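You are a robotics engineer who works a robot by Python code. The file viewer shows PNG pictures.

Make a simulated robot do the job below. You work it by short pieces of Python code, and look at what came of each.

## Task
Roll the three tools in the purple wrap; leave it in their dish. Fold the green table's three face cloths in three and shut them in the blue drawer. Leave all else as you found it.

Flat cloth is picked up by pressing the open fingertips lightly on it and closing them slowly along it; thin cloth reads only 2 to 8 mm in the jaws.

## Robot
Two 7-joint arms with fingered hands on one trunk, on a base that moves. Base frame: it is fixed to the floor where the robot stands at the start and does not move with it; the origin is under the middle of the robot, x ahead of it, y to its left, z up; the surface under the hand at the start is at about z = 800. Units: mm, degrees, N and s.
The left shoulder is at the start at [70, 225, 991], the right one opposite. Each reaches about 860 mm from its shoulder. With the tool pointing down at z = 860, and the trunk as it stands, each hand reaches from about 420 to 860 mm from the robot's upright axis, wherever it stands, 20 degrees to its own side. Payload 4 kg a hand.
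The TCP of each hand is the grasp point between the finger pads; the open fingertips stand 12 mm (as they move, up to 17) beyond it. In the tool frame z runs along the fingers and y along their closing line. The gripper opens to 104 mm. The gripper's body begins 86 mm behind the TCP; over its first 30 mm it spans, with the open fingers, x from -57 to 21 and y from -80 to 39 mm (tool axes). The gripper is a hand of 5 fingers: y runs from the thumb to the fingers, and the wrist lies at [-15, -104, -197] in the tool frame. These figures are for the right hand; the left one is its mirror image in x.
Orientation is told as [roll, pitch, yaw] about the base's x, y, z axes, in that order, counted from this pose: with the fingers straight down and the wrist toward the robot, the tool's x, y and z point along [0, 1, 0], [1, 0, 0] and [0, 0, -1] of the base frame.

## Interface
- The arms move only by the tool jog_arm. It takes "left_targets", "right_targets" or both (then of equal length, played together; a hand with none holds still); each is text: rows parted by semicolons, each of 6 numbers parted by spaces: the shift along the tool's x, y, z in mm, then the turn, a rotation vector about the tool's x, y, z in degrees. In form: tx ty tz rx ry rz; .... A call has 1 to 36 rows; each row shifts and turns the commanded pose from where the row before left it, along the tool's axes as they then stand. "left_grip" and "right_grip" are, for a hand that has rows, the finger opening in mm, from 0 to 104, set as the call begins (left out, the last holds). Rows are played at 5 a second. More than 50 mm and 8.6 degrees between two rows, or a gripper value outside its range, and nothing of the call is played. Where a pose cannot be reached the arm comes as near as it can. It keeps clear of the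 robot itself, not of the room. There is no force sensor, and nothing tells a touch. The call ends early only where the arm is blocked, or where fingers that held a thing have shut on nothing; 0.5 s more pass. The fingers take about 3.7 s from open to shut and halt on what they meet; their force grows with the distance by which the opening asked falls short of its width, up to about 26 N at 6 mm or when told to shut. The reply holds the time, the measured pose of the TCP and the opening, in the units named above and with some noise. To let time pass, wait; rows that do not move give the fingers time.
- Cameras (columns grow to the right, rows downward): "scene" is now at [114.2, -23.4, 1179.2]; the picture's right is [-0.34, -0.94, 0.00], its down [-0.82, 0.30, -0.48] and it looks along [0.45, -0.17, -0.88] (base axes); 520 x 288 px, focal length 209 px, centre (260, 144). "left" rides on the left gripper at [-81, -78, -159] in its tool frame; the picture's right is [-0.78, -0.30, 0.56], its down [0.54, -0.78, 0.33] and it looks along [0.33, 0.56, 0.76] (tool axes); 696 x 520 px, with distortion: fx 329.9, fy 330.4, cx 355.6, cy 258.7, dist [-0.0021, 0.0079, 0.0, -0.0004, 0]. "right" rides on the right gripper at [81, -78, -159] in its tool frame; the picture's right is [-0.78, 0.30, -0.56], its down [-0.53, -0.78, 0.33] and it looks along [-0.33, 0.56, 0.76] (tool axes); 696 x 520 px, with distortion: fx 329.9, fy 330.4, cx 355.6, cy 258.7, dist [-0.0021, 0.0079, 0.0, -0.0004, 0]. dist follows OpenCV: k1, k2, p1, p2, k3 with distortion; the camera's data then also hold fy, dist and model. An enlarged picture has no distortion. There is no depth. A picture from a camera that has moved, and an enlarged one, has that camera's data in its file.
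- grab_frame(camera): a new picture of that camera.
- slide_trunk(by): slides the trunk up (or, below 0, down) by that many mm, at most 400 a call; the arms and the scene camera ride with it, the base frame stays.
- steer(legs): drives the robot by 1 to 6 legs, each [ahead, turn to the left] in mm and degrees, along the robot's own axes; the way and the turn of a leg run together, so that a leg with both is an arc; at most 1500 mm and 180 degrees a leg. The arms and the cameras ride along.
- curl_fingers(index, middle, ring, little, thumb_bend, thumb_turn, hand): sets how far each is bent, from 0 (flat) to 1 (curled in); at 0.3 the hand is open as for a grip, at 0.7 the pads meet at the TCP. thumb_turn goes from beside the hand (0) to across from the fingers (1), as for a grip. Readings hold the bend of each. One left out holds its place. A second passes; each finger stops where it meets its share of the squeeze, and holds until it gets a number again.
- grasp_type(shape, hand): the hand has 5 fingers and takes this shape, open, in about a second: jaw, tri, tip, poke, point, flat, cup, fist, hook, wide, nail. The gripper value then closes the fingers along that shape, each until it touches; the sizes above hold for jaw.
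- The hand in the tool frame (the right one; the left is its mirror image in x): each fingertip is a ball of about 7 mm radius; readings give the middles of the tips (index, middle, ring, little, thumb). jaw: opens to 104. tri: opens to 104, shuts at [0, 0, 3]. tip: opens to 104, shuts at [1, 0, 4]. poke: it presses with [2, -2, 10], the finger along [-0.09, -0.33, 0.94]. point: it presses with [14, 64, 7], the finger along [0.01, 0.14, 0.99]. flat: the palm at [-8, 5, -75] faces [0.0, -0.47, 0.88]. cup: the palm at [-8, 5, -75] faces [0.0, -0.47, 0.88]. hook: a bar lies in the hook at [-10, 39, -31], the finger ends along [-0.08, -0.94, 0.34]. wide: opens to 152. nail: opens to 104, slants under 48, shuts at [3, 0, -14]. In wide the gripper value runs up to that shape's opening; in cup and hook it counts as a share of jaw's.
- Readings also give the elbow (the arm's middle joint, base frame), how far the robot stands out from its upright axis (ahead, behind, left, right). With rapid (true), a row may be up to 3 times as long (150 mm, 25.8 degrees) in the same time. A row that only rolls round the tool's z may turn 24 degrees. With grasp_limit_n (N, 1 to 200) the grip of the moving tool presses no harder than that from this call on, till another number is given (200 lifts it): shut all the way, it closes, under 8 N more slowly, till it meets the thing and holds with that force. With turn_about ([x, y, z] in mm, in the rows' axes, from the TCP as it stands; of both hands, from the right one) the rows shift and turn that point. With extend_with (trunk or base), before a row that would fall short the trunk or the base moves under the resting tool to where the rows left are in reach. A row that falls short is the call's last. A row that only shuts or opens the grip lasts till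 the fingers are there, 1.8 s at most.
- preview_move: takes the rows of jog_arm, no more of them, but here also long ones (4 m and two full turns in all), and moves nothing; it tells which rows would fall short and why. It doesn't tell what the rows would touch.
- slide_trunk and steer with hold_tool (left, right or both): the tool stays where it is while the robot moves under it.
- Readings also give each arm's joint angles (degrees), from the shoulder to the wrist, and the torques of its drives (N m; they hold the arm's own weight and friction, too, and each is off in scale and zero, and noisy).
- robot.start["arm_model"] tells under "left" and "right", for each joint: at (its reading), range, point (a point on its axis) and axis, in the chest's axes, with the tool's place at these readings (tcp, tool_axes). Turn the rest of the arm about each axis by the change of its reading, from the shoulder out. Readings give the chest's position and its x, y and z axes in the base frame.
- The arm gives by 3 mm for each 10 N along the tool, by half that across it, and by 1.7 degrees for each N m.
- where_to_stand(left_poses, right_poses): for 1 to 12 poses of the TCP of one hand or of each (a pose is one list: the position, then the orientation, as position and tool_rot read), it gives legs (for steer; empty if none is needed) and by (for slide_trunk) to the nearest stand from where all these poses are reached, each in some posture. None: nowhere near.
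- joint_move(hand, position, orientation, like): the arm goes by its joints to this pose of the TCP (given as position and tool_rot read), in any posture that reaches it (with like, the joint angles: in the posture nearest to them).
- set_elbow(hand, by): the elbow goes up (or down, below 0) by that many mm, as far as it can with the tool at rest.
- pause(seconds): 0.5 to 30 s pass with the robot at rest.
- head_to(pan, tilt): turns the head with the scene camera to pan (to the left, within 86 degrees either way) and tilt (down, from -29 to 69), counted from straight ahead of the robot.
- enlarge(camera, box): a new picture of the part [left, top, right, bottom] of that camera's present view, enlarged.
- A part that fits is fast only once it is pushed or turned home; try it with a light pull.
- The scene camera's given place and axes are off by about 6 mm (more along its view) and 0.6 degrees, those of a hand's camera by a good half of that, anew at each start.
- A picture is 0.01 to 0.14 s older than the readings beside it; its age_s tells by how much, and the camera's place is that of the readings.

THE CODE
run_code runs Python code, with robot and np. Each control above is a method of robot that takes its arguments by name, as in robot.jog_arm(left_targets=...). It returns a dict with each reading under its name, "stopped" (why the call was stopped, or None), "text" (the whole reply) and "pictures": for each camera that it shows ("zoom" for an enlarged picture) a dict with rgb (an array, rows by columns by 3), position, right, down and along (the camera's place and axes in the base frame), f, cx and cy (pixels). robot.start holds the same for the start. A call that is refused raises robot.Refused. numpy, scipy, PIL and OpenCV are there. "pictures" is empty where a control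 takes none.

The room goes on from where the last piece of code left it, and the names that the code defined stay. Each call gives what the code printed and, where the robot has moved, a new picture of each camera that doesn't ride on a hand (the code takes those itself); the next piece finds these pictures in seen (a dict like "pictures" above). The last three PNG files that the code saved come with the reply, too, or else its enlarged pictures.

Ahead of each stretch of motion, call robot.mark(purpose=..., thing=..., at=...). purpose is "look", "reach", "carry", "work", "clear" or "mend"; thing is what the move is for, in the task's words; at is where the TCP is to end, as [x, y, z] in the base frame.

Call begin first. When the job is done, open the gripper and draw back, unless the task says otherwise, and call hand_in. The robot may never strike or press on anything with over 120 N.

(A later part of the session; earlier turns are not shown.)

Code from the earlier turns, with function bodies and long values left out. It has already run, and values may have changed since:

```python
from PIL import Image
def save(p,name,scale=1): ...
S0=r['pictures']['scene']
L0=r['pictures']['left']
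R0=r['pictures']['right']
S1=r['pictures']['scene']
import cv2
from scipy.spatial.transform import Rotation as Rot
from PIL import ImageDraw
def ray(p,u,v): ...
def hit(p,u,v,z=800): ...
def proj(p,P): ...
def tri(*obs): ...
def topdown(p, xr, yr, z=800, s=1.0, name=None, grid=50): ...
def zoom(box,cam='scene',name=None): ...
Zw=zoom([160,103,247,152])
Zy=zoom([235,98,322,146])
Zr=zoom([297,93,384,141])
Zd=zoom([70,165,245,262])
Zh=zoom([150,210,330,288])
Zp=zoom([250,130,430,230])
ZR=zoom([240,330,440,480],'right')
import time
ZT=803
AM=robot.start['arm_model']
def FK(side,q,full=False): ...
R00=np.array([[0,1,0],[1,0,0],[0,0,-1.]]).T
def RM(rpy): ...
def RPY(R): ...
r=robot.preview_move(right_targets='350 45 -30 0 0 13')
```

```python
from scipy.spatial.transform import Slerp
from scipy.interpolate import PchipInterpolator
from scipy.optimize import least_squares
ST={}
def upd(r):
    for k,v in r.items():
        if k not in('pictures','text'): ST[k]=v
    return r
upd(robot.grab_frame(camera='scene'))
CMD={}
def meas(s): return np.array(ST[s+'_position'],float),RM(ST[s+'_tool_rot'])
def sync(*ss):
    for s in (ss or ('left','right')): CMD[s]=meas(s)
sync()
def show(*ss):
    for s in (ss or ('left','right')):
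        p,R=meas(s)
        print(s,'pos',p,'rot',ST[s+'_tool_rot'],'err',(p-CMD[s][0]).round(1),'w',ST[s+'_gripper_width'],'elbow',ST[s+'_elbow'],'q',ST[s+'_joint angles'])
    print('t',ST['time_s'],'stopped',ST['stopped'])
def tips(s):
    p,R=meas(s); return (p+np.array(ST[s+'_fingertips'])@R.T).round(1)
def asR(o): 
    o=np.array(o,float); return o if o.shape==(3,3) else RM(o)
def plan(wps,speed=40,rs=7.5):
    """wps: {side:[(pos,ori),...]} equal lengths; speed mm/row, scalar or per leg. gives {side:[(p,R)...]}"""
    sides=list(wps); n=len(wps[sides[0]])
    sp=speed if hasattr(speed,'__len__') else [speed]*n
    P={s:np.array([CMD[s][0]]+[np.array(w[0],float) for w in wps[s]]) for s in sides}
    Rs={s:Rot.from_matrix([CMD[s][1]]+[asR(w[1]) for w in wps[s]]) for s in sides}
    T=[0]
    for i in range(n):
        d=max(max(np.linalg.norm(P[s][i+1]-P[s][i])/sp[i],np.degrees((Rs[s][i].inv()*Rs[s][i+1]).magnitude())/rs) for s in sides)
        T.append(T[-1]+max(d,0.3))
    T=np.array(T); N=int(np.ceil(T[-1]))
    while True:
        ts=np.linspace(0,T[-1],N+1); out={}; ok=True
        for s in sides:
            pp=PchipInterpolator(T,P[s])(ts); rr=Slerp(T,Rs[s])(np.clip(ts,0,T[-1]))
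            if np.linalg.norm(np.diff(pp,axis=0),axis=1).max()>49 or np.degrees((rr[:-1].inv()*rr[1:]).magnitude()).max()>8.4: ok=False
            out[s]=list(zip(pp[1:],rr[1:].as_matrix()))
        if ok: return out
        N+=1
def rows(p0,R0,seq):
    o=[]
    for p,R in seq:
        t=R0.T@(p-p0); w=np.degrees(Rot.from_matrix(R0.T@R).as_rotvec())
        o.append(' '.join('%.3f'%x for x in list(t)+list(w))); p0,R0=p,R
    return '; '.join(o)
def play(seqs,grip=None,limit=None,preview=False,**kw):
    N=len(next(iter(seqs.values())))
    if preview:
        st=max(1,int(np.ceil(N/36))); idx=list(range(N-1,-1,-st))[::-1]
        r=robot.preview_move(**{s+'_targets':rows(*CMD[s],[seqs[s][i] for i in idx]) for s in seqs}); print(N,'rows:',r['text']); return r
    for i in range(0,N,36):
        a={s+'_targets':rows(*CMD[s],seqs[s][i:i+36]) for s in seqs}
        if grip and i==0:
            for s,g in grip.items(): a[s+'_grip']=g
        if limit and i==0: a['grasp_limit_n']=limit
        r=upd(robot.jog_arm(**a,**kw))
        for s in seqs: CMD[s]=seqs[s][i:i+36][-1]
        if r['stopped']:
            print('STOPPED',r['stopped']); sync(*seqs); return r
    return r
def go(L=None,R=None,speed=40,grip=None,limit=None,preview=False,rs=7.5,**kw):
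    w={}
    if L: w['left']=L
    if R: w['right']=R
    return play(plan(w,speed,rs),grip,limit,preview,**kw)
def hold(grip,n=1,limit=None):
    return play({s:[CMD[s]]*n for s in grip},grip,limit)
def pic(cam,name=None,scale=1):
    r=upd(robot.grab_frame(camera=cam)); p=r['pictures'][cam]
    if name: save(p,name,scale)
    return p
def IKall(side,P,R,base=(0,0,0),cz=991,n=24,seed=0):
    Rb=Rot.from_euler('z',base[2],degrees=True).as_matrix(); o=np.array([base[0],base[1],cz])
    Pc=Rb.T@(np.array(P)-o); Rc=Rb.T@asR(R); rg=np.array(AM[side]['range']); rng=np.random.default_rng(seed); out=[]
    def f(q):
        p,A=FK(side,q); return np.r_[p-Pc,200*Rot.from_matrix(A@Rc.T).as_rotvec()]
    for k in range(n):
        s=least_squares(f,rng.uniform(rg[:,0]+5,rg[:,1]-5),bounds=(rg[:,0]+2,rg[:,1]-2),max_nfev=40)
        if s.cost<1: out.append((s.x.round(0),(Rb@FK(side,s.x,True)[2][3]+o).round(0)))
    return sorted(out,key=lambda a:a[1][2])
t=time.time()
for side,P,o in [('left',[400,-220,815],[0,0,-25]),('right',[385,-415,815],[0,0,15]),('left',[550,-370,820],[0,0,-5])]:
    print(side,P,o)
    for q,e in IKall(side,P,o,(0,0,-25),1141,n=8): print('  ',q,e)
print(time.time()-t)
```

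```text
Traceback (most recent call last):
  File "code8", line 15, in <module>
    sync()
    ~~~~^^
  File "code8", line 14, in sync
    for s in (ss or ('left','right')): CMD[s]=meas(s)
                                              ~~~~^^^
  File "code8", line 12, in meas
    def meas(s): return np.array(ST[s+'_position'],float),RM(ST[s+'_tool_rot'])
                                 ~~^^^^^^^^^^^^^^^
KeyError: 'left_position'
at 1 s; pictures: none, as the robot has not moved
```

```python
print(ST.keys())
upd(robot.start)
sync()
def show(*ss):
    for s in (ss or ('left','right')):
        p,R=meas(s)
        print(s,'pos',p,'rot',ST[s+'_tool_rot'],'err',(p-CMD[s][0]).round(1),'w',ST[s+'_gripper_width'],'elbow',ST[s+'_elbow'],'q',ST[s+'_joint angles'])
    print('t',ST['time_s'],'stopped',ST['stopped'])
def tips(s):
    p,R=meas(s); return (p+np.array(ST[s+'_fingertips'])@R.T).round(1)
def asR(o): 
    o=np.array(o,float); return o if o.shape==(3,3) else RM(o)
def plan(wps,speed=40,rs=7.5):
    sides=list(wps); n=len(wps[sides[0]])
    sp=speed if hasattr(speed,'__len__') else [speed]*n
    P={s:np.array([CMD[s][0]]+[np.array(w[0],float) for w in wps[s]]) for s in sides}
    Rs={s:Rot.from_matrix([CMD[s][1]]+[asR(w[1]) for w in wps[s]]) for s in sides}
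    T=[0]
    for i in range(n):
        d=max(max(np.linalg.norm(P[s][i+1]-P[s][i])/sp[i],np.degrees((Rs[s][i].inv()*Rs[s][i+1]).magnitude())/rs) for s in sides)
        T.append(T[-1]+max(d,0.3))
    T=np.array(T); N=int(np.ceil(T[-1]))
    while True:
        ts=np.linspace(0,T[-1],N+1); out={}; ok=True
        for s in sides:
            pp=PchipInterpolator(T,P[s])(ts); rr=Slerp(T,Rs[s])(np.clip(ts,0,T[-1]))
            if np.linalg.norm(np.diff(pp,axis=0),axis=1).max()>49 or np.degrees((rr[:-1].inv()*rr[1:]).magnitude()).max()>8.4: ok=False
            out[s]=list(zip(pp[1:],rr[1:].as_matrix()))
        if ok: return out
        N+=1
def rows(p0,R0,seq):
    o=[]
    for p,R in seq:
        t=R0.T@(p-p0); w=np.degrees(Rot.from_matrix(R0.T@R).as_rotvec())
        o.append(' '.join('%.3f'%x for x in list(t)+list(w))); p0,R0=p,R
    return '; '.join(o)
def play(seqs,grip=None,limit=None,preview=False,**kw):
    N=len(next(iter(seqs.values())))
    if preview:
        st=max(1,int(np.ceil(N/36))); idx=list(range(N-1,-1,-st))[::-1]
        r=robot.preview_move(**{s+'_targets':rows(*CMD[s],[seqs[s][i] for i in idx]) for s in seqs}); print(N,'rows:',r['text']); return r
    for i in range(0,N,36):
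        a={s+'_targets':rows(*CMD[s],seqs[s][i:i+36]) for s in seqs}
        if grip and i==0:
            for s,g in grip.items(): a[s+'_grip']=g
        if limit and i==0: a['grasp_limit_n']=limit
        r=upd(robot.jog_arm(**a,**kw))
        for s in seqs: CMD[s]=seqs[s][i:i+36][-1]
        if r['stopped']:
            print('STOPPED',r['stopped']); sync(*seqs); return r
    return r
def go(L=None,R=None,speed=40,grip=None,limit=None,preview=False,rs=7.5,**kw):
    w={}
    if L: w['left']=L
    if R: w['right']=R
    return play(plan(w,speed,rs),grip,limit,preview,**kw)
def hold(grip,n=1,limit=None):
    return play({s:[CMD[s]]*n for s in grip},grip,limit)
def pic(cam,name=None,scale=1):
    r=robot.grab_frame(camera=cam); p=r['pictures'][cam]
    if name: save(p,name,scale)
    return p
def IKall(side,P,R,base=(0,0,0),cz=991,n=24,seed=0):
    Rb=Rot.from_euler('z',base[2],degrees=True).as_matrix(); o=np.array([base[0],base[1],cz])
    Pc=Rb.T@(np.array(P)-o); Rc=Rb.T@asR(R); rg=np.array(AM[side]['range']); rng=np.random.default_rng(seed); out=[]
    def f(q):
        p,A=FK(side,q); return np.r_[p-Pc,200*Rot.from_matrix(A@Rc.T).as_rotvec()]
    for k in range(n):
        s=least_squares(f,rng.uniform(rg[:,0]+5,rg[:,1]-5),bounds=(rg[:,0]+2,rg[:,1]-2),max_nfev=40)
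        if s.cost<1: out.append((s.x.round(0),(Rb@FK(side,s.x,True)[2][3]+o).round(0)))
    return sorted(out,key=lambda a:a[1][2])
t=time.time()
for side,P,o in [('left',[400,-220,815],[0,0,-25]),('right',[385,-415,815],[0,0,15]),('left',[550,-370,820],[0,0,-5])]:
    print(side,P,o)
    for q,e in IKall(side,P,o,(0,0,-25),1141,n=12): print('  ',q,e)
print(time.time()-t)
```

```text
dict_keys(['stopped', 'taken'])
left [400, -220, 815] [0, 0, -25]
   [  6. -20. -33. 112. -32. -93.  20.] [152.  40. 839.]
   [  52.   14.  -77.  112.   18. -101.   80.] [419. 121. 944.]
   [  57.   15.  -82.  112. -158.   99.  -95.] [435. 120. 969.]
right [385, -415, 815] [0, 0, 15]
   [  23.   38.  -20.  108. -127.   76.  170.] [  -3. -463.  905.]
   [ 59.  60. -74. 108.  67. -47.   9.] [  -5. -551. 1051.]
   [  64.   61.  -80.  108. -112.   45. -170.] [  -2. -554. 1065.]
   [ 112.   48. -145.  108.   68.  -15.   34.] [  65. -542. 1211.]
   [ 112.   48. -145.  108. -112.   15. -146.] [  65. -542. 1211.]
   [-63. 137.  27. 108.  57.  -9.  50.] [  85. -527. 1237.]
left [550, -370, 820] [0, 0, -5]
   [  78.  -14.  -95.   44. -134.   75.  -93.] [ 397.  -45. 1074.]
   [  82.  -14. -104.   44.   55.  -72.   90.] [ 398.  -48. 1091.]
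   [  94.  -21. -135.   44.  -93.   59.  -85.] [ 378.  -73. 1148.]
2.1983747482299805
at 1 s; pictures: none, as the robot has not moved
```

```python
robot.mark(purpose='reach',thing='red and wooden tools',at=[482,42,822])
go(L=[([481.7,42.3,866],[0,0,-14.5])],speed=20,grip={'left':64})
show('left'); print(ST['left_fingertips'])
L1=pic('left','l1.png')
topdown(L1,(400,600),(-80,180),826,4,'tl1.png',grid=20)
topdown(L0,(400,600),(-80,180),826,4,'tl0.png',grid=20)
```

```text
left pos [481.3  42.3 865.9] rot [0.2, 0.2, -14.4] err [-0.4  0.  -0.1] w 61.0 elbow [363.0, 374.0, 960.0] q [82.5, 30.0, -67.7, 120.5, 58.0, -97.1, 66.9]
t 2.6 stopped None
[[-6.2, 38.2, 4.3], [10.5, 39.3, 4.1], [27.1, 38.8, -0.2], [42.3, 39.9, -11.5], [-0.6, -37.2, 3.0]]
at 3 s; pictures: scene, l1.png, tl1.png, tl0.png
```

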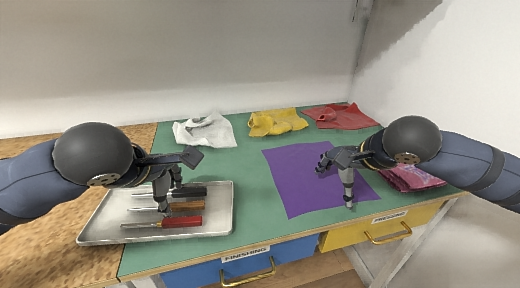

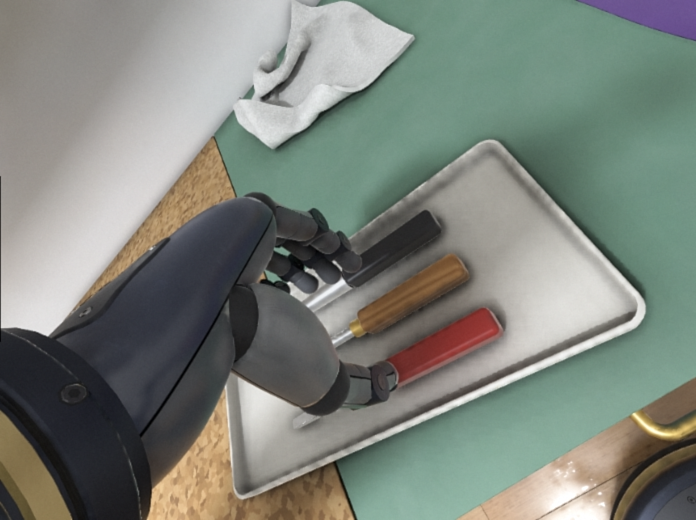

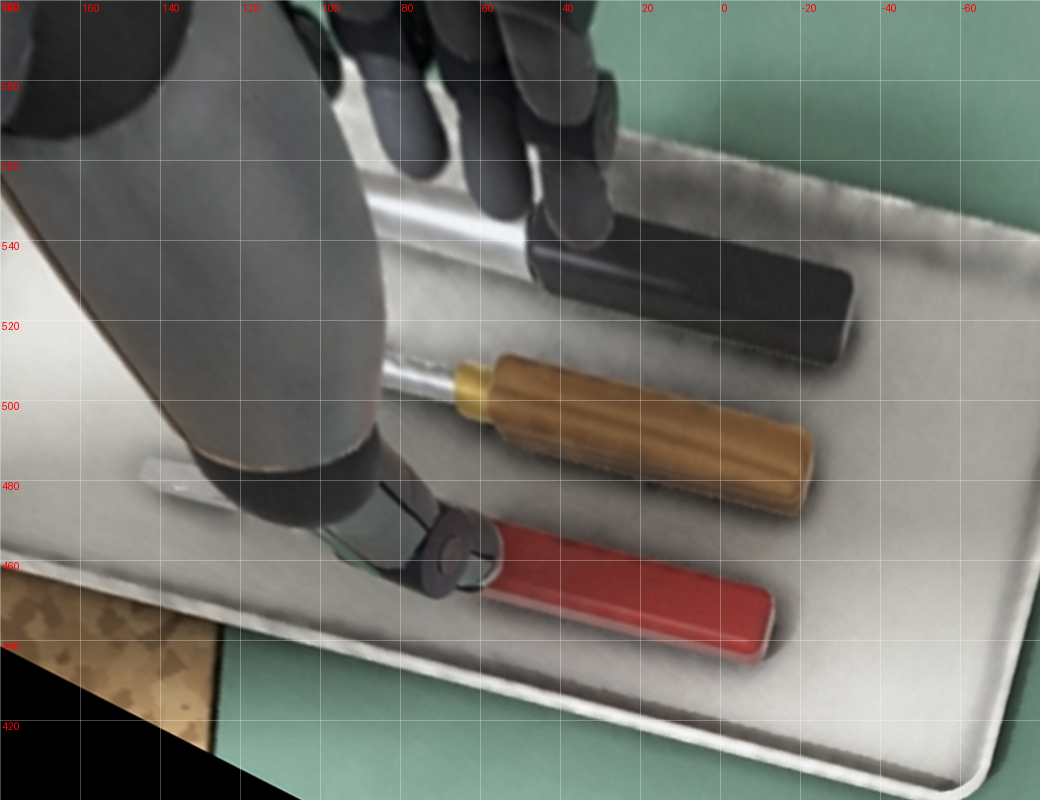

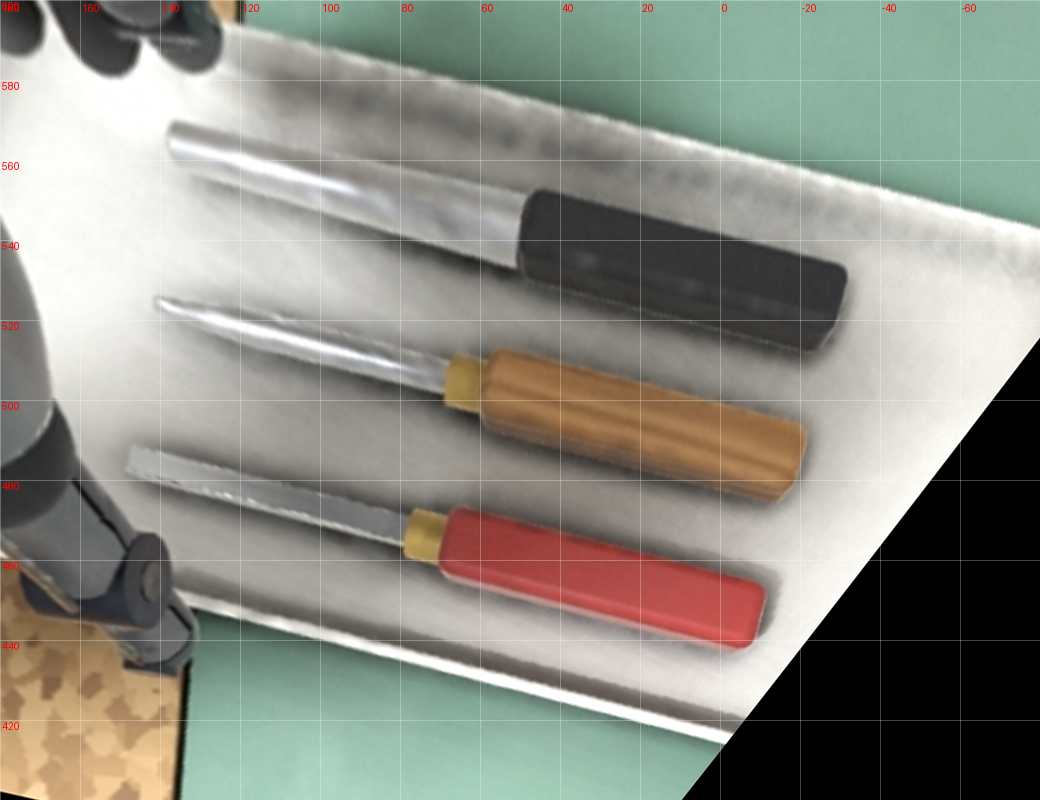

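```python
def match(p,q,ratio=0.75,maskp=None):
    s=cv2.SIFT_create(4000,contrastThreshold=0.01)
    g=lambda a:cv2.cvtColor(a['rgb'].astype('uint8'),cv2.COLOR_RGB2GRAY)
    k1,d1=s.detectAndCompute(g(p),maskp);k2,d2=s.detectAndCompute(g(q),None)
    ms=[m for m,n in cv2.BFMatcher().knnMatch(d1,d2,k=2) if m.distance<ratio*n.distance]
    return [(k1[m.queryIdx].pt,k2[m.trainIdx].pt) for m in ms]
M=match(L0,L1)
out=[]
for a,b in M:
    X,e=tri((L0,*a),(L1,*b))
    if max(e)<1.5 and 700<X[2]<860: out.append(list(X)+[e[0]])
out=np.array(out); out=out[np.argsort(out[:,1])]
np.set_printoptions(suppress=True,precision=1,linewidth=160)
print(out)
ZL=zoom([380,200,540,380],'left','zl1.png')
```

```text
[[ 705.1  -69.5  820.2    0.8]
 [ 750.7  -46.6  810.8    0.5]
 [ 747.5  -38.1  807.6    0.4]
 [ 442.8  -12.3  803.4    1. ]
 [ 448.    -7.1  813.4    0.9]
 [ 782.3   -4.   822.7    0. ]
 [ 485.3   -3.5  812.     0. ]
 [ 449.4    5.4  803.6    0.4]
 [ 492.9   16.2  823.5    0.3]
 [ 492.9   16.2  823.5    0.3]
 [ 789.8   16.4  785.     0.4]
 [ 439.2   18.9  828.6    1.1]
 [ 442.9   24.5  848.6    1.3]
 [ 850.2   37.   833.6    0.3]
 [ 461.2   43.9  786.     1. ]
 [ 904.2   44.9  825.9    1.2]
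 [ 526.3   47.6  767.5    1.4]
 [1069.7   95.6  767.6    0.7]
 [1012.4  100.8  786.     0.5]
 [ 974.6  103.   799.4    0.4]
 [ 930.3  109.3  801.9    0.5]
 [ 883.8  112.2  800.8    0.4]
 [ 832.3  117.8  800.8    0.6]
 [ 816.6  118.   799.6    0.4]
 [ 948.8  120.3  799.6    0.5]
 [ 911.5  121.6  801.3    0.8]
 [ 911.5  121.6  801.3    0.8]
 [ 964.9  122.8  798.3    0.5]
 [ 936.   124.2  797.9    0.2]
 [ 856.8  124.8  799.1    0.5]
 [ 878.1  126.   802.2    0.7]
 [ 866.2  126.7  799.2    0.5]
 [ 846.8  127.4  799.3    0.5]
 [ 963.1  127.6  802.3    0.3]
 [ 975.7  131.2  798.6    0.8]
 [ 864.3  131.8  802.1    0.4]
 [ 883.6  133.4  798.1    0.4]
 [ 849.4  134.   800.     0.5]
 [ 899.8  134.6  801.1    0.6]
 [ 833.3  134.9  799.     0.5]
 [ 833.3  134.9  799.     0.5]
 [ 919.6  138.7  797.     0.4]
 [ 952.8  139.1  799.1    0.6]
 [ 898.9  140.3  795.3    0.3]
 [ 946.9  145.   797.8    0.5]
 [ 923.7  146.   801.3    0.3]
 [ 423.2  153.1  797.8    0.2]
 [ 916.5  153.5  798.8    0.7]
 [ 916.5  153.5  798.8    0.7]
 [ 873.3  155.4  800.6    0.8]
 [ 853.9  157.8  801.2    0.6]
 [ 959.2  162.9  801.1    0.7]
 [ 959.2  162.9  801.1    0.7]
 [ 977.   164.4  802.1    0.9]
 [ 904.6  165.4  799.6    0.6]
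 [ 855.   169.3  799.6    0.5]
 [ 875.7  171.   800.6    0.9]
 [ 869.1  171.8  798.9    0.5]
 [ 885.7  175.   800.7    0.6]
 [ 876.   177.6  798.6    0.3]
 [ 868.   179.2  794.3    0.1]
 [ 921.2  181.4  798.9    0.5]
 [ 921.2  181.4  798.9    0.5]
 [ 874.2  184.9  794.7    0.3]
 [ 881.3  186.9  799.8    0.7]
 [ 896.8  187.6  796.9    0.4]
 [ 442.3  190.3  797.5    0.3]
 [ 925.9  190.4  798.8    0.4]
 [ 914.3  194.1  799.1    0.5]
 [ 879.   195.6  801.3    0.6]
 [ 908.4  197.5  797.3    0.5]
 [ 876.8  200.2  800.     0.5]
 [ 924.   201.2  799.1    0.2]
 [ 449.9  202.1  797.6    0.1]
 [ 454.8  202.1  797.6    0.2]
 [ 902.6  209.9  798.5    0.4]
 [ 902.3  216.8  793.9    0.4]
 [ 902.3  216.8  793.9    0.4]
 [ 917.1  220.   796.8    0.5]
 [ 966.9  221.9  796.2    0.7]
 [ 952.4  225.2  795.1    0.4]
 [ 984.   228.4  798.1    0.7]
 [ 912.1  228.7  799.7    0.7]
 [ 932.6  230.   798.3    0.2]
 [ 966.4  231.9  798.1    0.5]
 [ 474.7  235.   796.3    0. ]
 [ 924.2  237.2  802.3    0.6]
 [ 478.   243.5  795.7    0.1]
 [ 477.3  248.   797.2    0.3]
 [ 477.3  248.   797.2    0.3]
 [ 918.5  256.1  798.9    0.6]
 [ 482.3  260.7  796.8    0.4]
 [ 958.1  262.2  796.5    0.7]
 [ 478.5  264.2  796.1    0.2]
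 [ 478.5  264.2  796.1    0.2]
 [ 481.8  266.3  796.7    0.2]
 [1003.1  267.7  794.4    0.4]
 [ 501.   267.9  793.9    0.1]
 [ 985.3  268.6  801.2    0.6]
 [ 486.   268.7  799.1    0.3]
 [ 916.5  271.4  798.9    0.5]
 [ 929.1  279.   798.7    0.5]
 [ 988.   281.8  800.7    0.8]
 [ 508.   282.2  795.8    0.3]
 [ 499.9  285.7  795.4    0.4]
 [ 506.8  287.4  794.4    0.3]
 [ 492.8  290.3  794.1    0.3]
 [ 504.6  292.6  795.6    0.2]
 [ 509.7  292.7  795.4    0.2]
 [ 509.7  292.7  795.4    0.2]
 [ 496.9  293.9  795.6    0.2]
 [ 503.4  296.   795.8    0.2]
 [ 506.7  297.2  795.4    0.2]
 [ 525.6  298.4  797.7    0.2]
 [ 939.1  299.6  796.5    0.5]
 [ 522.9  299.7  795.2    0.2]
 [ 519.3  300.2  795.9    0.3]
 [ 517.4  302.8  795.1    0.2]
 [ 508.3  306.7  794.4    0.4]
 [ 518.   308.   795.6    0.3]
 [ 534.8  309.7  794.6    0.3]
 [ 935.8  310.5  796.3    0.3]
 [ 970.8  311.7  794.3    0.5]
 [ 524.5  316.6  795.     0.1]
 [ 508.1  318.1  795.6    0.2]
 [ 529.2  321.1  795.4    0.3]
 [ 523.6  322.3  795.4    0.3]
 [ 523.5  336.8  795.4    0.1]
 [ 518.5  340.   792.7    0.3]
 [ 960.6  341.2  802.6    0.8]
 [ 521.3  348.1  794.1    0.2]
 [ 973.9  358.5  799.4    1.1]
 [ 985.9  362.1  802.5    0.8]
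 [ 984.   386.2  795.7    0.6]]
at 3 s; pictures: zl1.png
```

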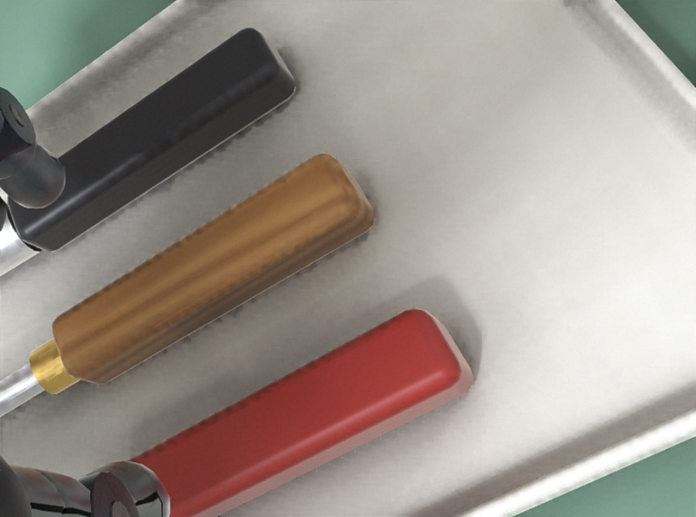

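```python
ZT=800
go(L=[([481.7,42.3,830],[0,0,-14.5]),([481.7,42.3,817],[0,0,-14.5])],speed=[20,7])
show('left'); print(tips('left'))
hold({'left':0},1,limit=18)
show('left'); print(ST['left_fingertips'])
L2=pic('left','l2.png')
```

```text
left pos [481.6  41.7 820. ] rot [0.1, -0.5, -14.4] err [-0.1 -0.6  3. ] w 64.4 elbow [356.0, 382.0, 937.0] q [78.1, 31.6, -72.3, 122.2, 51.3, -92.7, 68.6]
t 3.8 stopped None
[[518.2  26.3 816.4]
 [522.3  42.1 816.3]
 [525.9  58.3 820.6]
 [532.5  71.5 832.6]
 [442.5  52.4 817.4]]
left pos [481.8  42.5 817. ] rot [0.1, 0.0, -14.4] err [0.1 0.2 0. ] w 27.2 elbow [356.0, 382.0, 936.0] q [77.9, 31.6, -72.4, 122.0, 51.6, -92.6, 68.4]
t 8.9 stopped None
[[-6.4, 19.9, 3.9], [11.7, 20.7, 2.5], [26.6, 20.0, 0.0], [43.2, 15.6, -12.2], [0.4, -25.0, 3.7]]
at 9 s; pictures: scene, l2.png
```

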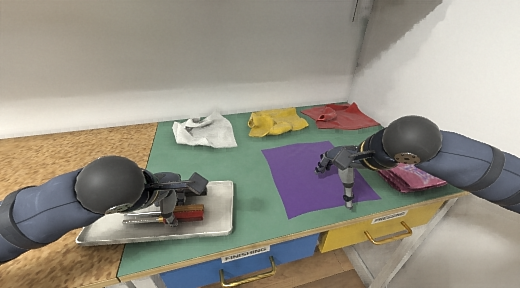

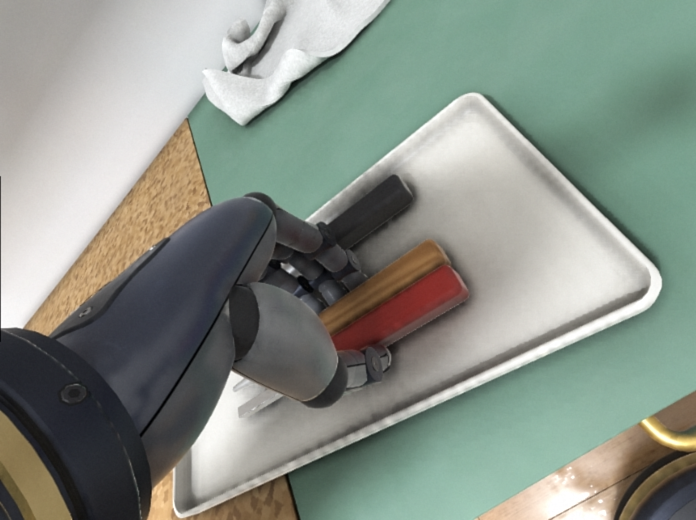

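```python
robot.mark(purpose='carry',thing='red and wooden tools',at=[490,-340,816])
r=upd(robot.slide_trunk(by=150)); sync(); show()
L3=pic('left','l3.png')
print(ST['left_fingertips'],ST['chest position'])
```

```text
left pos [482.   42.4 965.5] rot [0.1, 0.1, -14.4] err [0. 0. 0.] w 27.2 elbow [355.0, 382.0, 1085.0] q [77.5, 31.7, -72.4, 122.0, 51.3, -92.6, 68.3]
right pos [ 414.8 -319.2  992. ] rot [0.1, 0.0, 0.0] err [0. 0. 0.] w 103.7 elbow [106.0, -551.0, 1102.0] q [19.9, 81.7, -4.9, 137.9, -111.9, 81.5, -131.3]
t 11.4 stopped None
[[-6.4, 19.9, 3.9], [11.7, 20.7, 2.5], [27.8, 19.2, 0.1], [43.2, 15.6, -12.2], [0.4, -25.0, 3.7]] [0.6, -0.2, 1141.7]
at 11 s; pictures: scene, l3.png
```

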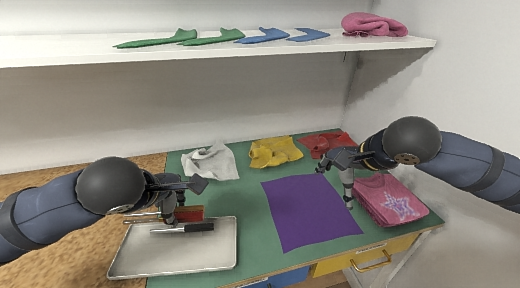

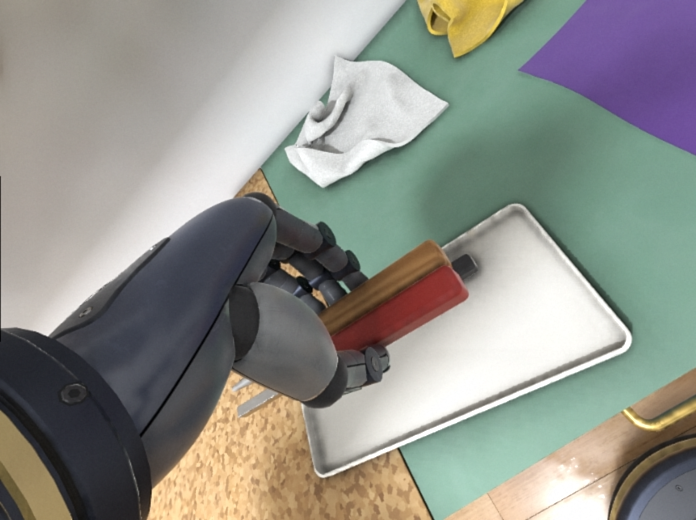

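```python
S2=seen['scene']; R1=pic('right')
r=upd(robot.steer(legs=[[0,-30]])); sync(); show(); print(ST['robot x, y, heading'],ST['stands out'])
r=upd(robot.head_to(pan=5,tilt=52))
S3=pic('scene','s3.png',2); L4=pic('left','l4.png'); R2=pic('right')
topdown(L4,(330,700),(-520,-130),801,2.5,'tl4.png',grid=50)
```

```text
left pos [ 438.1 -204.3  966.5] rot [0.2, 0.0, -44.4] err [0. 0. 0.] w 26.8 elbow [499.0, 153.0, 1085.0] q [77.6, 31.6, -72.3, 122.0, 51.4, -92.6, 68.3]
right pos [ 199.1 -484.1  992.7] rot [0.1, 0.0, -30.0] err [0. 0. 0.] w 103.7 elbow [-184.0, -530.0, 1102.0] q [20.0, 81.7, -4.8, 137.9, -111.8, 81.6, -131.3]
t 20.4 stopped None
[-1.6, 1.1, -30.0] [540.0, 270.0, 450.0, 630.0]
at 22 s; pictures: scene, s3.png, l4.png, tl4.png
```

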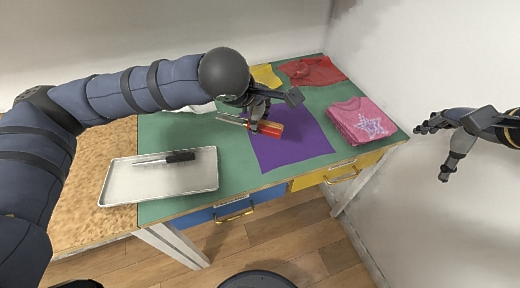

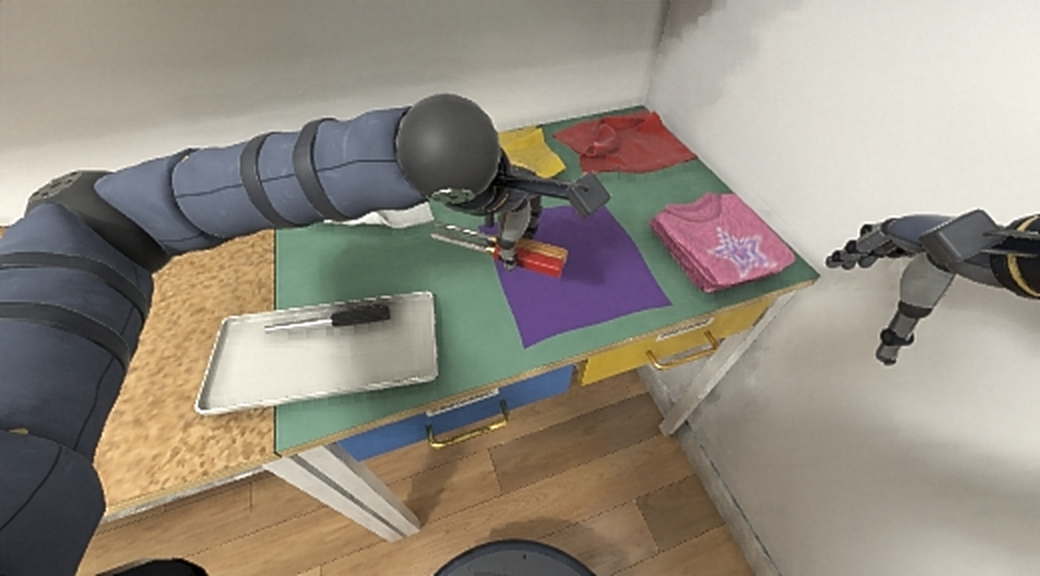

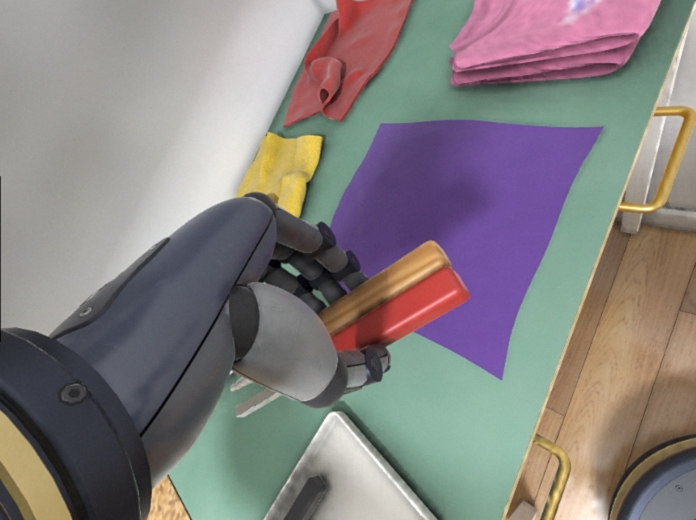

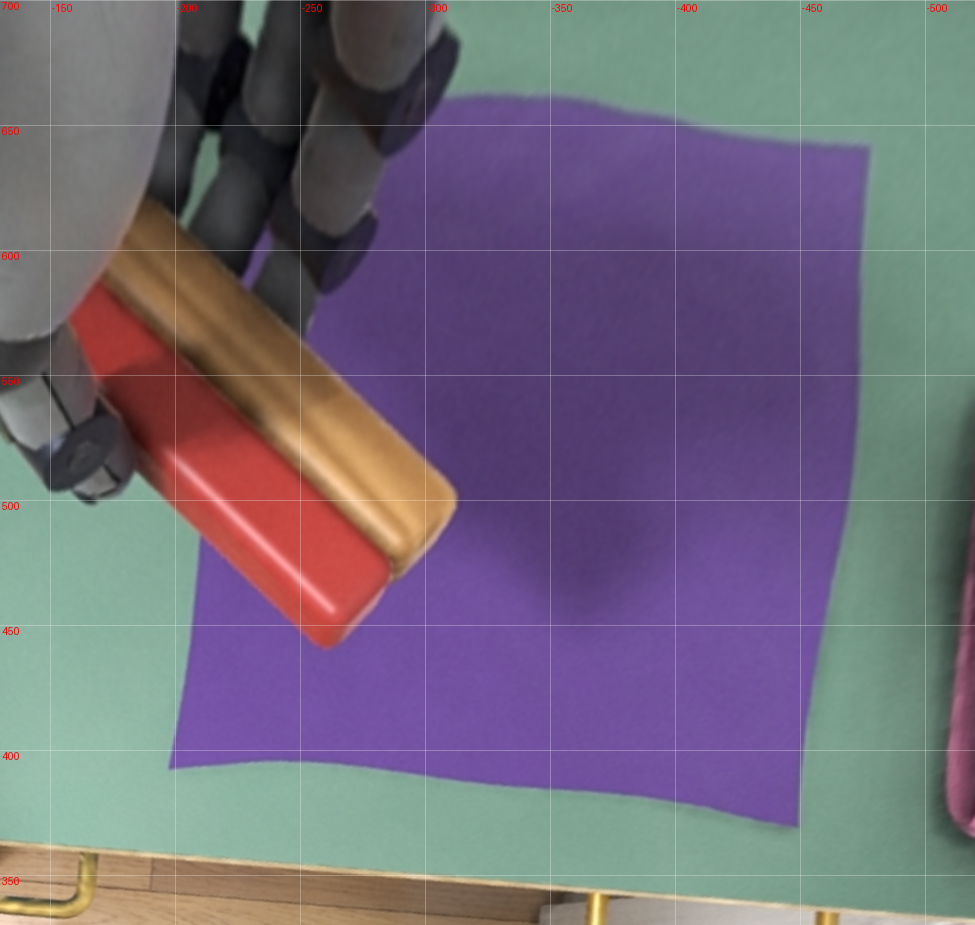

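```python
Z3=zoom([225,45,425,185]); save(Z3,'z3.png',2)
save(R1,'r1.png',2); save(L3,'l3.png',2)
```

```text
at 24 s; pictures: z3.png, r1.png, l3.png
```

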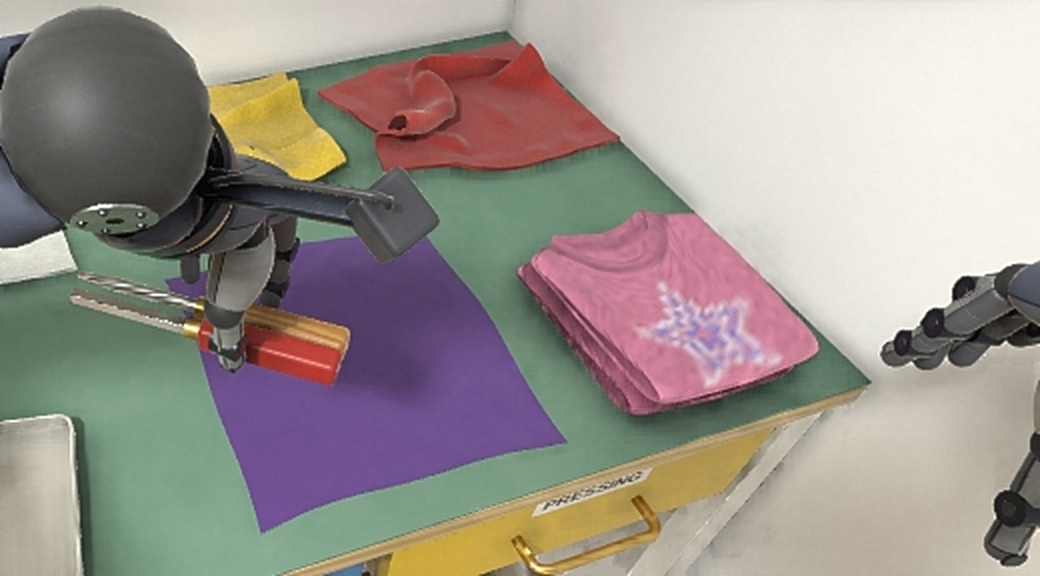

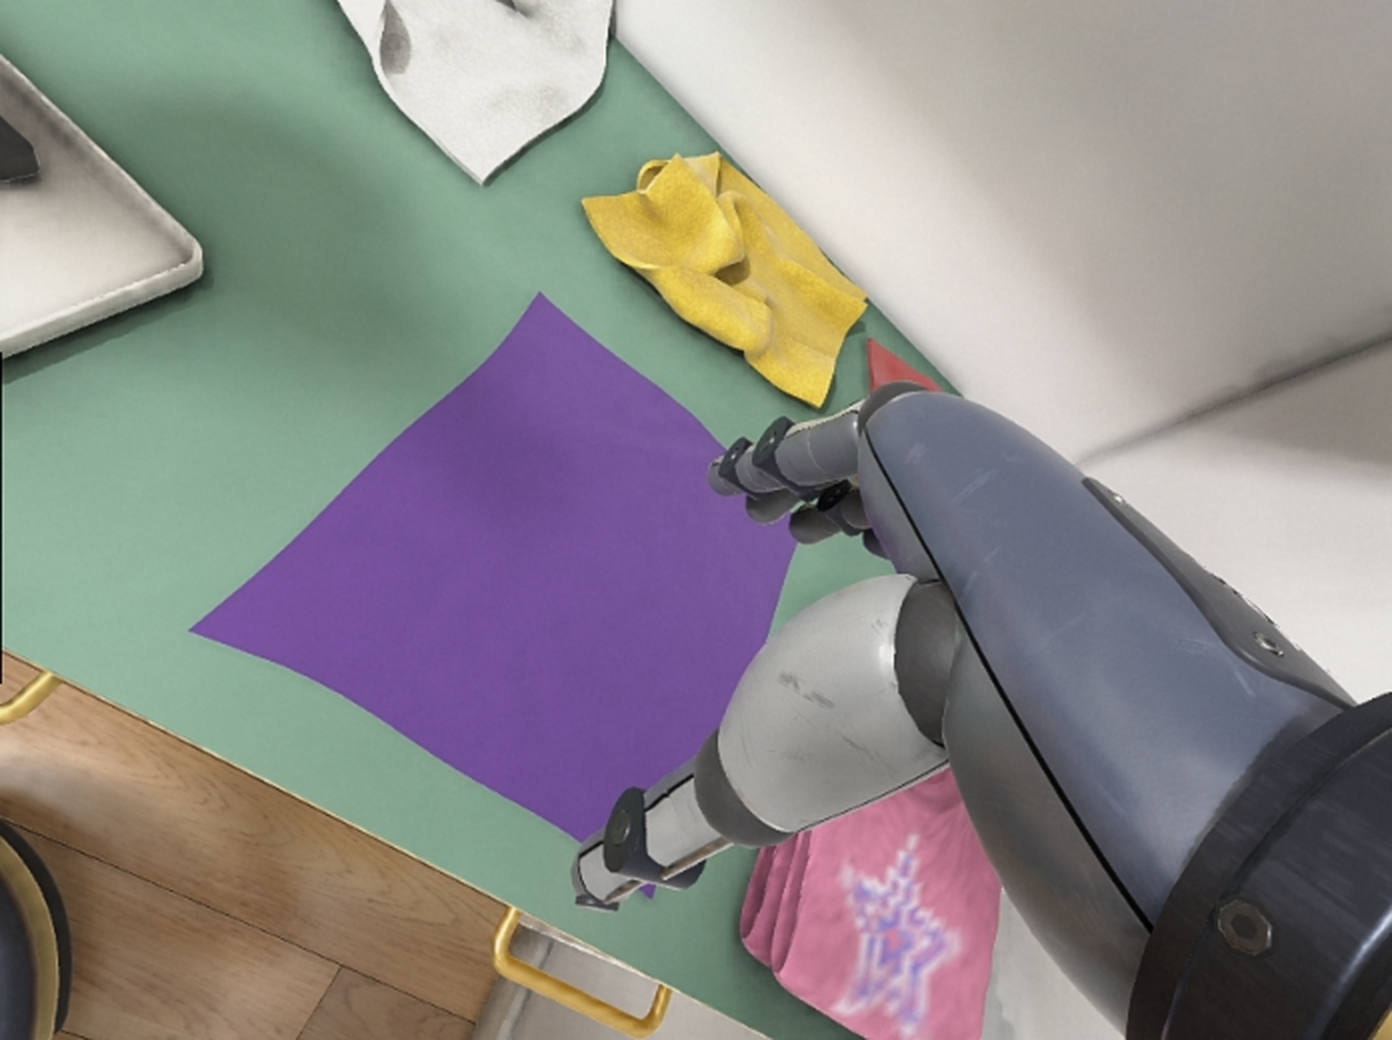

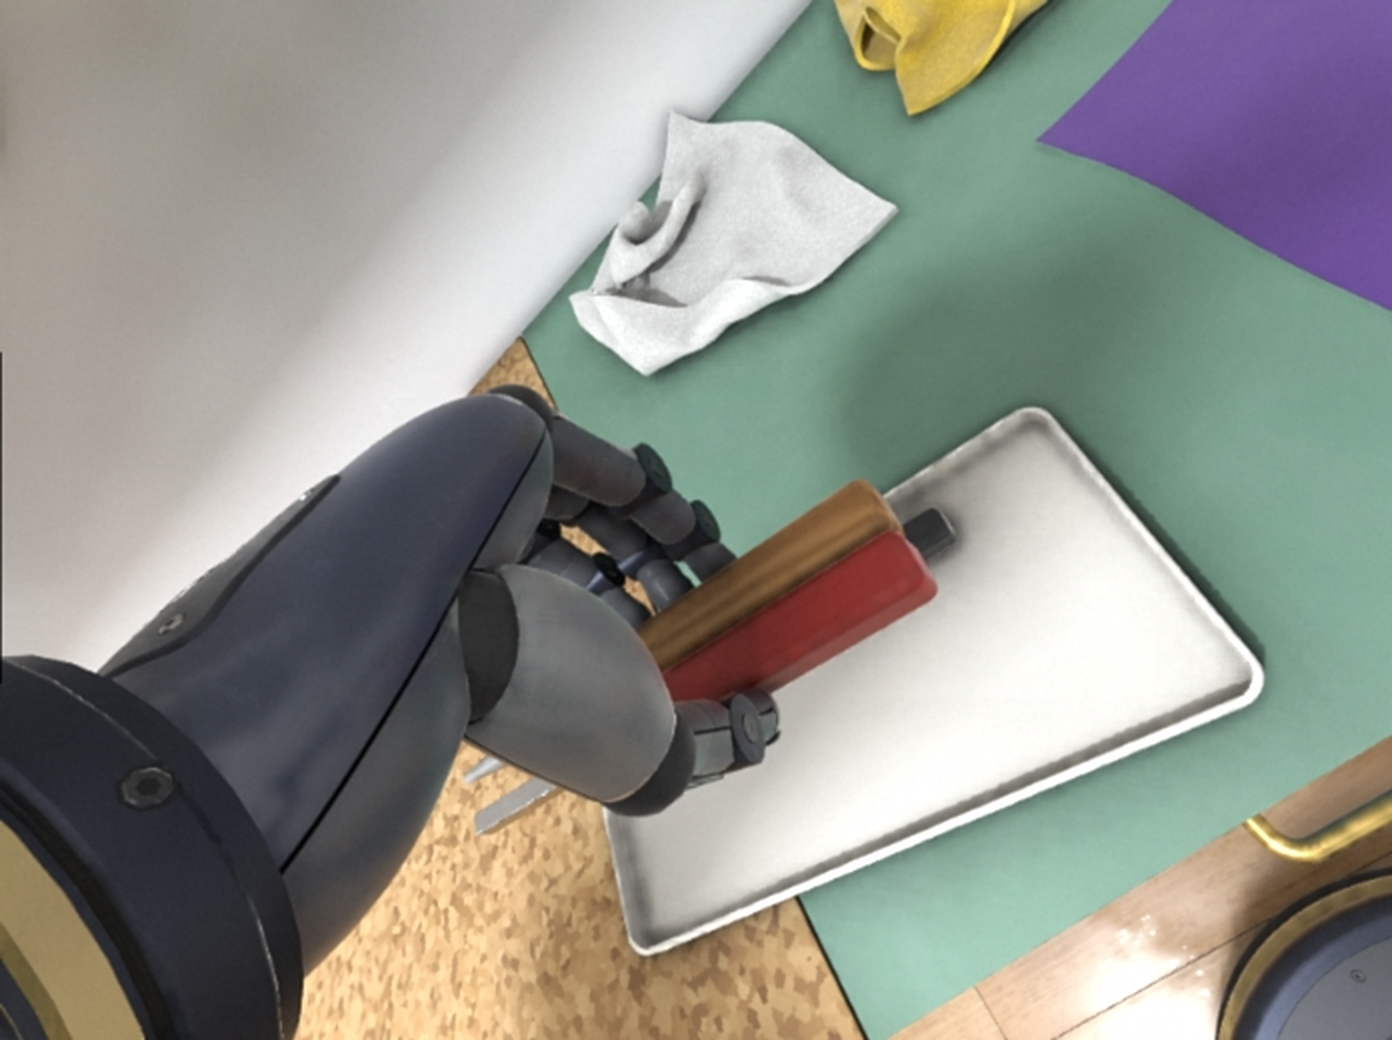

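```python
OBS=[ # point, cam, pic, u, v
('NL','scene',Zp,223/2,516/2),('FL','scene',Zp,63/2,115/2),('NR','scene',Zp,762/2,398/2),('FR','scene',Zp,456/2,61/2),
('NL','scene',S0,869/3,304/3),('FL','scene',S0,789/3,94/3),('NR','scene',S0,1159/3,247/3),
('NL','scene',Z3,262/2,533/2),('NR','scene',Z3,567/2,442/2),('FL','scene',Z3,165/2,281/2),
('NL','right',R0,82,255.5),('FL','right',R0,326,55),('NR','right',R0,431.5,475),
('NL','right',R1,189/2,630/2),('FL','right',R1,540/2,291/2),('NR','right',R1,653/2,899/2),
('NL','left',L4,502.5,380),('NR','left',L4,603.5,127),('FR','left',L4,381,124),('FL','left',L3,1036/2,140/2),
('W','scene',Zw,918/2,500/2),('W','right',R1,484/2,182/2),('W','left',L3,897/2,207/2),('W','left',L1,414,37),('W','scene',Z3,76/2,268/2),
('Y','scene',Zy,163/2,445/2),('Y','right',R1,582/2,200/2),('Y','left',L3,911/2,114/2),('Y','right',R0,348,5),
('RF','scene',Zr,35/2,221/2),('RF','right',R1,868/2,337/2),('RF','right',R0,504,119),('RF','left',L4,283,125),('RF','scene',Z3,318/2,92/2),
('SF','scene',S0,404/3,440/3),('SF','scene',S1,353/3,826/3),('SF','left',L0,438,517),('SF','scene',S3,276/2,453/2),
('SB','scene',S1,473/3,366/3),('SB','left',L0,297.5,47),('SB','left',L1,214,138),('SB','left',L2,188,119),('SB','left',L3,521/2,337/2),
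('BR','scene',Zr,592/2,105/2),('BR','scene',Z3,507/2,31/2),
('FRT','scene',S0,1460/3,215/3),('FRT','scene',Z3,871/2,381/2),
]
def fix(p,d):
    q=dict(p); A=np.array([p['right'],p['down'],p['along']]).T
    A2=A@Rot.from_rotvec(np.radians(d[3:])).as_matrix()
    q['position']=np.array(p['position'])+A@d[:3]; q['right'],q['down'],q['along']=A2.T
    return q
def BA(OBS,zfix):
    names=sorted({o[0] for o in OBS}); cams=['scene','left','right']
    X0=np.array([tri(*[o[2:] for o in OBS if o[0]==n])[0] for n in names])
    def f(x):
        D=x[:18].reshape(3,6); X=x[18:].reshape(-1,3); res=[]
        for n,c,p,u,v in OBS:
            q=fix(p,D[cams.index(c)]); P=X[names.index(n)]
            dist=np.linalg.norm(P-q['position']); sig=np.hypot(0.6,1.2*p['f']/dist)
            res+=list((proj(q,P)[0]-[u,v])/sig)
        res+=list(D[0]/[4,4,6,.5,.5,.5])+list(D[1]/[2.5,2.5,3.5,.3,.3,.3])+list(D[2]/[2.5,2.5,3.5,.3,.3,.3])
        for n,z in zfix.items(): res.append((X[names.index(n)][2]-z)/1.0)
        return np.array(res)
    s=least_squares(f,np.r_[np.zeros(18),X0.ravel()],loss='soft_l1')
    return dict(zip(cams,s.x[:18].reshape(3,6))),dict(zip(names,s.x[18:].reshape(-1,3))),s.fun
CAL,PTS,res=BA(OBS,{'NL':801.5,'NR':801.5,'FL':801.5,'FR':801.5,'SF':800,'SB':800,'BR':800,'FRT':800})
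np.set_printoptions(precision=2)
print(CAL); print(PTS); print(np.abs(res[:2*len(OBS)]).reshape(-1,2).max(1))
np.set_printoptions(precision=1)
```

```text
{'scene': array([-0.43,  2.32,  2.56,  0.17, -0.15, -0.65]), 'left': array([ 0.34,  1.57, -1.27, -0.27, -0.23,  0.17]), 'right': array([ 2.43,  0.55,  8.19, -0.18,  0.31, -0.2 ])}
{'BR': array([ 905.6 , -761.12,  800.01]), 'FL': array([ 663.38, -223.59,  801.61]), 'FR': array([ 637.37, -471.42,  801.53]), 'FRT': array([ 316.98, -710.41,  800.03]), 'NL': array([ 391.42, -193.88,  801.57]), 'NR': array([ 367.65, -443.03,  801.56]), 'RF': array([ 877.14, -486.13,  803.  ]), 'SB': array([972.96, 105.46, 799.68]), 'SF': array([387.83, 150.44, 800.14]), 'W': array([ 710.38, -156.17,  802.75]), 'Y': array([ 753.57, -210.05,  808.18])}
[0.41 0.25 0.4  0.61 0.68 1.4  0.91 0.3  0.37 0.48 0.36 0.3  1.09 0.66 0.25 0.32 0.53 0.53 0.42 0.41 0.35 0.2  0.37 0.19 0.67 0.39 0.08 0.37 0.4  0.11 0.85
 0.46 1.3  0.61 0.2  0.5  0.42 1.05 1.36 0.49 1.29 0.98 0.54 0.12 0.15 0.44 0.29]
at 24 s; pictures: none, as the robot has not moved
```

```python
_pic=pic
def pic(cam,name=None,scale=1):
    p=robot.grab_frame(camera=cam)['pictures'][cam]
    if name: save(p,name,scale)
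    q=fix(p,CAL[cam]); q['raw']=p; return q
def zoom(box,cam='scene',name=None,scale=1):
    p=robot.enlarge(camera=cam,box=[float(b) for b in box])['pictures']['zoom']
    if name: save(p,name,scale)
    q=fix(p,CAL[cam]); q['raw']=p; return q
def topdown(p,xr,yr,z=800,s=1.0,name=None,grid=50,marks=None):
    H=int((xr[1]-xr[0])*s);W=int((yr[1]-yr[0])*s)
    xs=xr[1]-(np.arange(H)+.5)/s; ys=yr[1]-(np.arange(W)+.5)/s
    X,Y=np.meshgrid(xs,ys,indexing='ij')
    uv=(proj(p,np.stack([X.ravel(),Y.ravel(),np.full(X.size,z)],1))-0.5).astype('float32')
    im=cv2.remap(p['rgb'].astype('uint8'),uv[:,0].reshape(H,W),uv[:,1].reshape(H,W),cv2.INTER_CUBIC)
    if name:
        I=Image.fromarray(im.copy()); d=ImageDraw.Draw(I,'RGBA')
        for x in range(int(np.ceil(xr[0]/grid))*grid,int(xr[1])+1,grid):
            v=(xr[1]-x)*s; d.line([0,v,W,v],fill=(255,255,255,70)); d.text((2,v),str(x),fill=(0,0,0,255),font_size=13)
        for y in range(int(np.ceil(yr[0]/grid))*grid,int(yr[1])+1,grid):
            u=(yr[1]-y)*s; d.line([u,0,u,H],fill=(255,255,255,70)); d.text((u+2,2),str(y),fill=(0,0,0,255),font_size=13)
        for m in (marks if marks is not None else []):
            u=(yr[1]-m[1])*s;v=(xr[1]-m[0])*s; d.ellipse([u-7*s,v-7*s,u+7*s,v+7*s],outline=(0,255,255,255))
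        I.save(name)
    return im
def frame(o,h):
    c,s=np.cos(np.radians(h)),np.sin(np.radians(h))
    return lambda u,v,z: np.array([o[0]+u*c-v*s,o[1]+u*s+v*c,z])
WF=frame((381.5,-318.5),-5.9)
path=[(WF(105,-10,865),[0,0,-8]),(WF(109.3,-29,830),[0,0,-5.9]),(WF(109.3,-29,816.5),[0,0,-5.9])]
go(L=path,speed=[35,20,7],preview=True)
```

```text
9 rows: every row is in reach
left fingertips at the last pose, as now bent (base frame): [[507.0, -366.0, 813.0], [509.0, -349.0, 814.0], [510.0, -333.0, 817.0], [508.0, -317.0, 829.0], [463.0, -355.0, 814.0]]
at 26 s; pictures: scene
```

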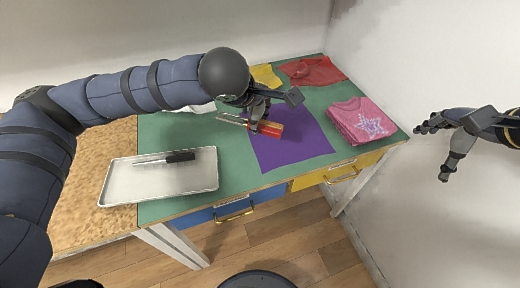

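```python
robot.mark(purpose='carry',thing='red and wooden tools',at=list(WF(109.3,-29,816.5)))
go(L=path,speed=[30,15,5])
show('left'); print(tips('left'),ST['left_joint torques'])
L5=pic('left','l5.png'); Z=zoom([220,80,360,185],name='z.png',scale=2)
```

```text
left pos [ 487.5 -358.7  816.3] rot [0.0, 0.1, -5.9] err [ 0.3 -0.1 -0.2] w 26.6 elbow [426.0, -26.0, 1037.0] q [71.4, -2.5, -86.8, 68.6, 34.5, -90.6, 95.9]
t 29.2 stopped None
[[ 506.6 -367.1  812.4]
 [ 509.3 -349.2  813.8]
 [ 509.8 -333.7  816.4]
 [ 507.5 -317.3  828.5]
 [ 462.7 -355.7  812.6]] [15.62, -2.63, 6.98, 1.92, -1.04, -0.28, 0.05]
at 29 s; pictures: scene, l5.png, z.png
```

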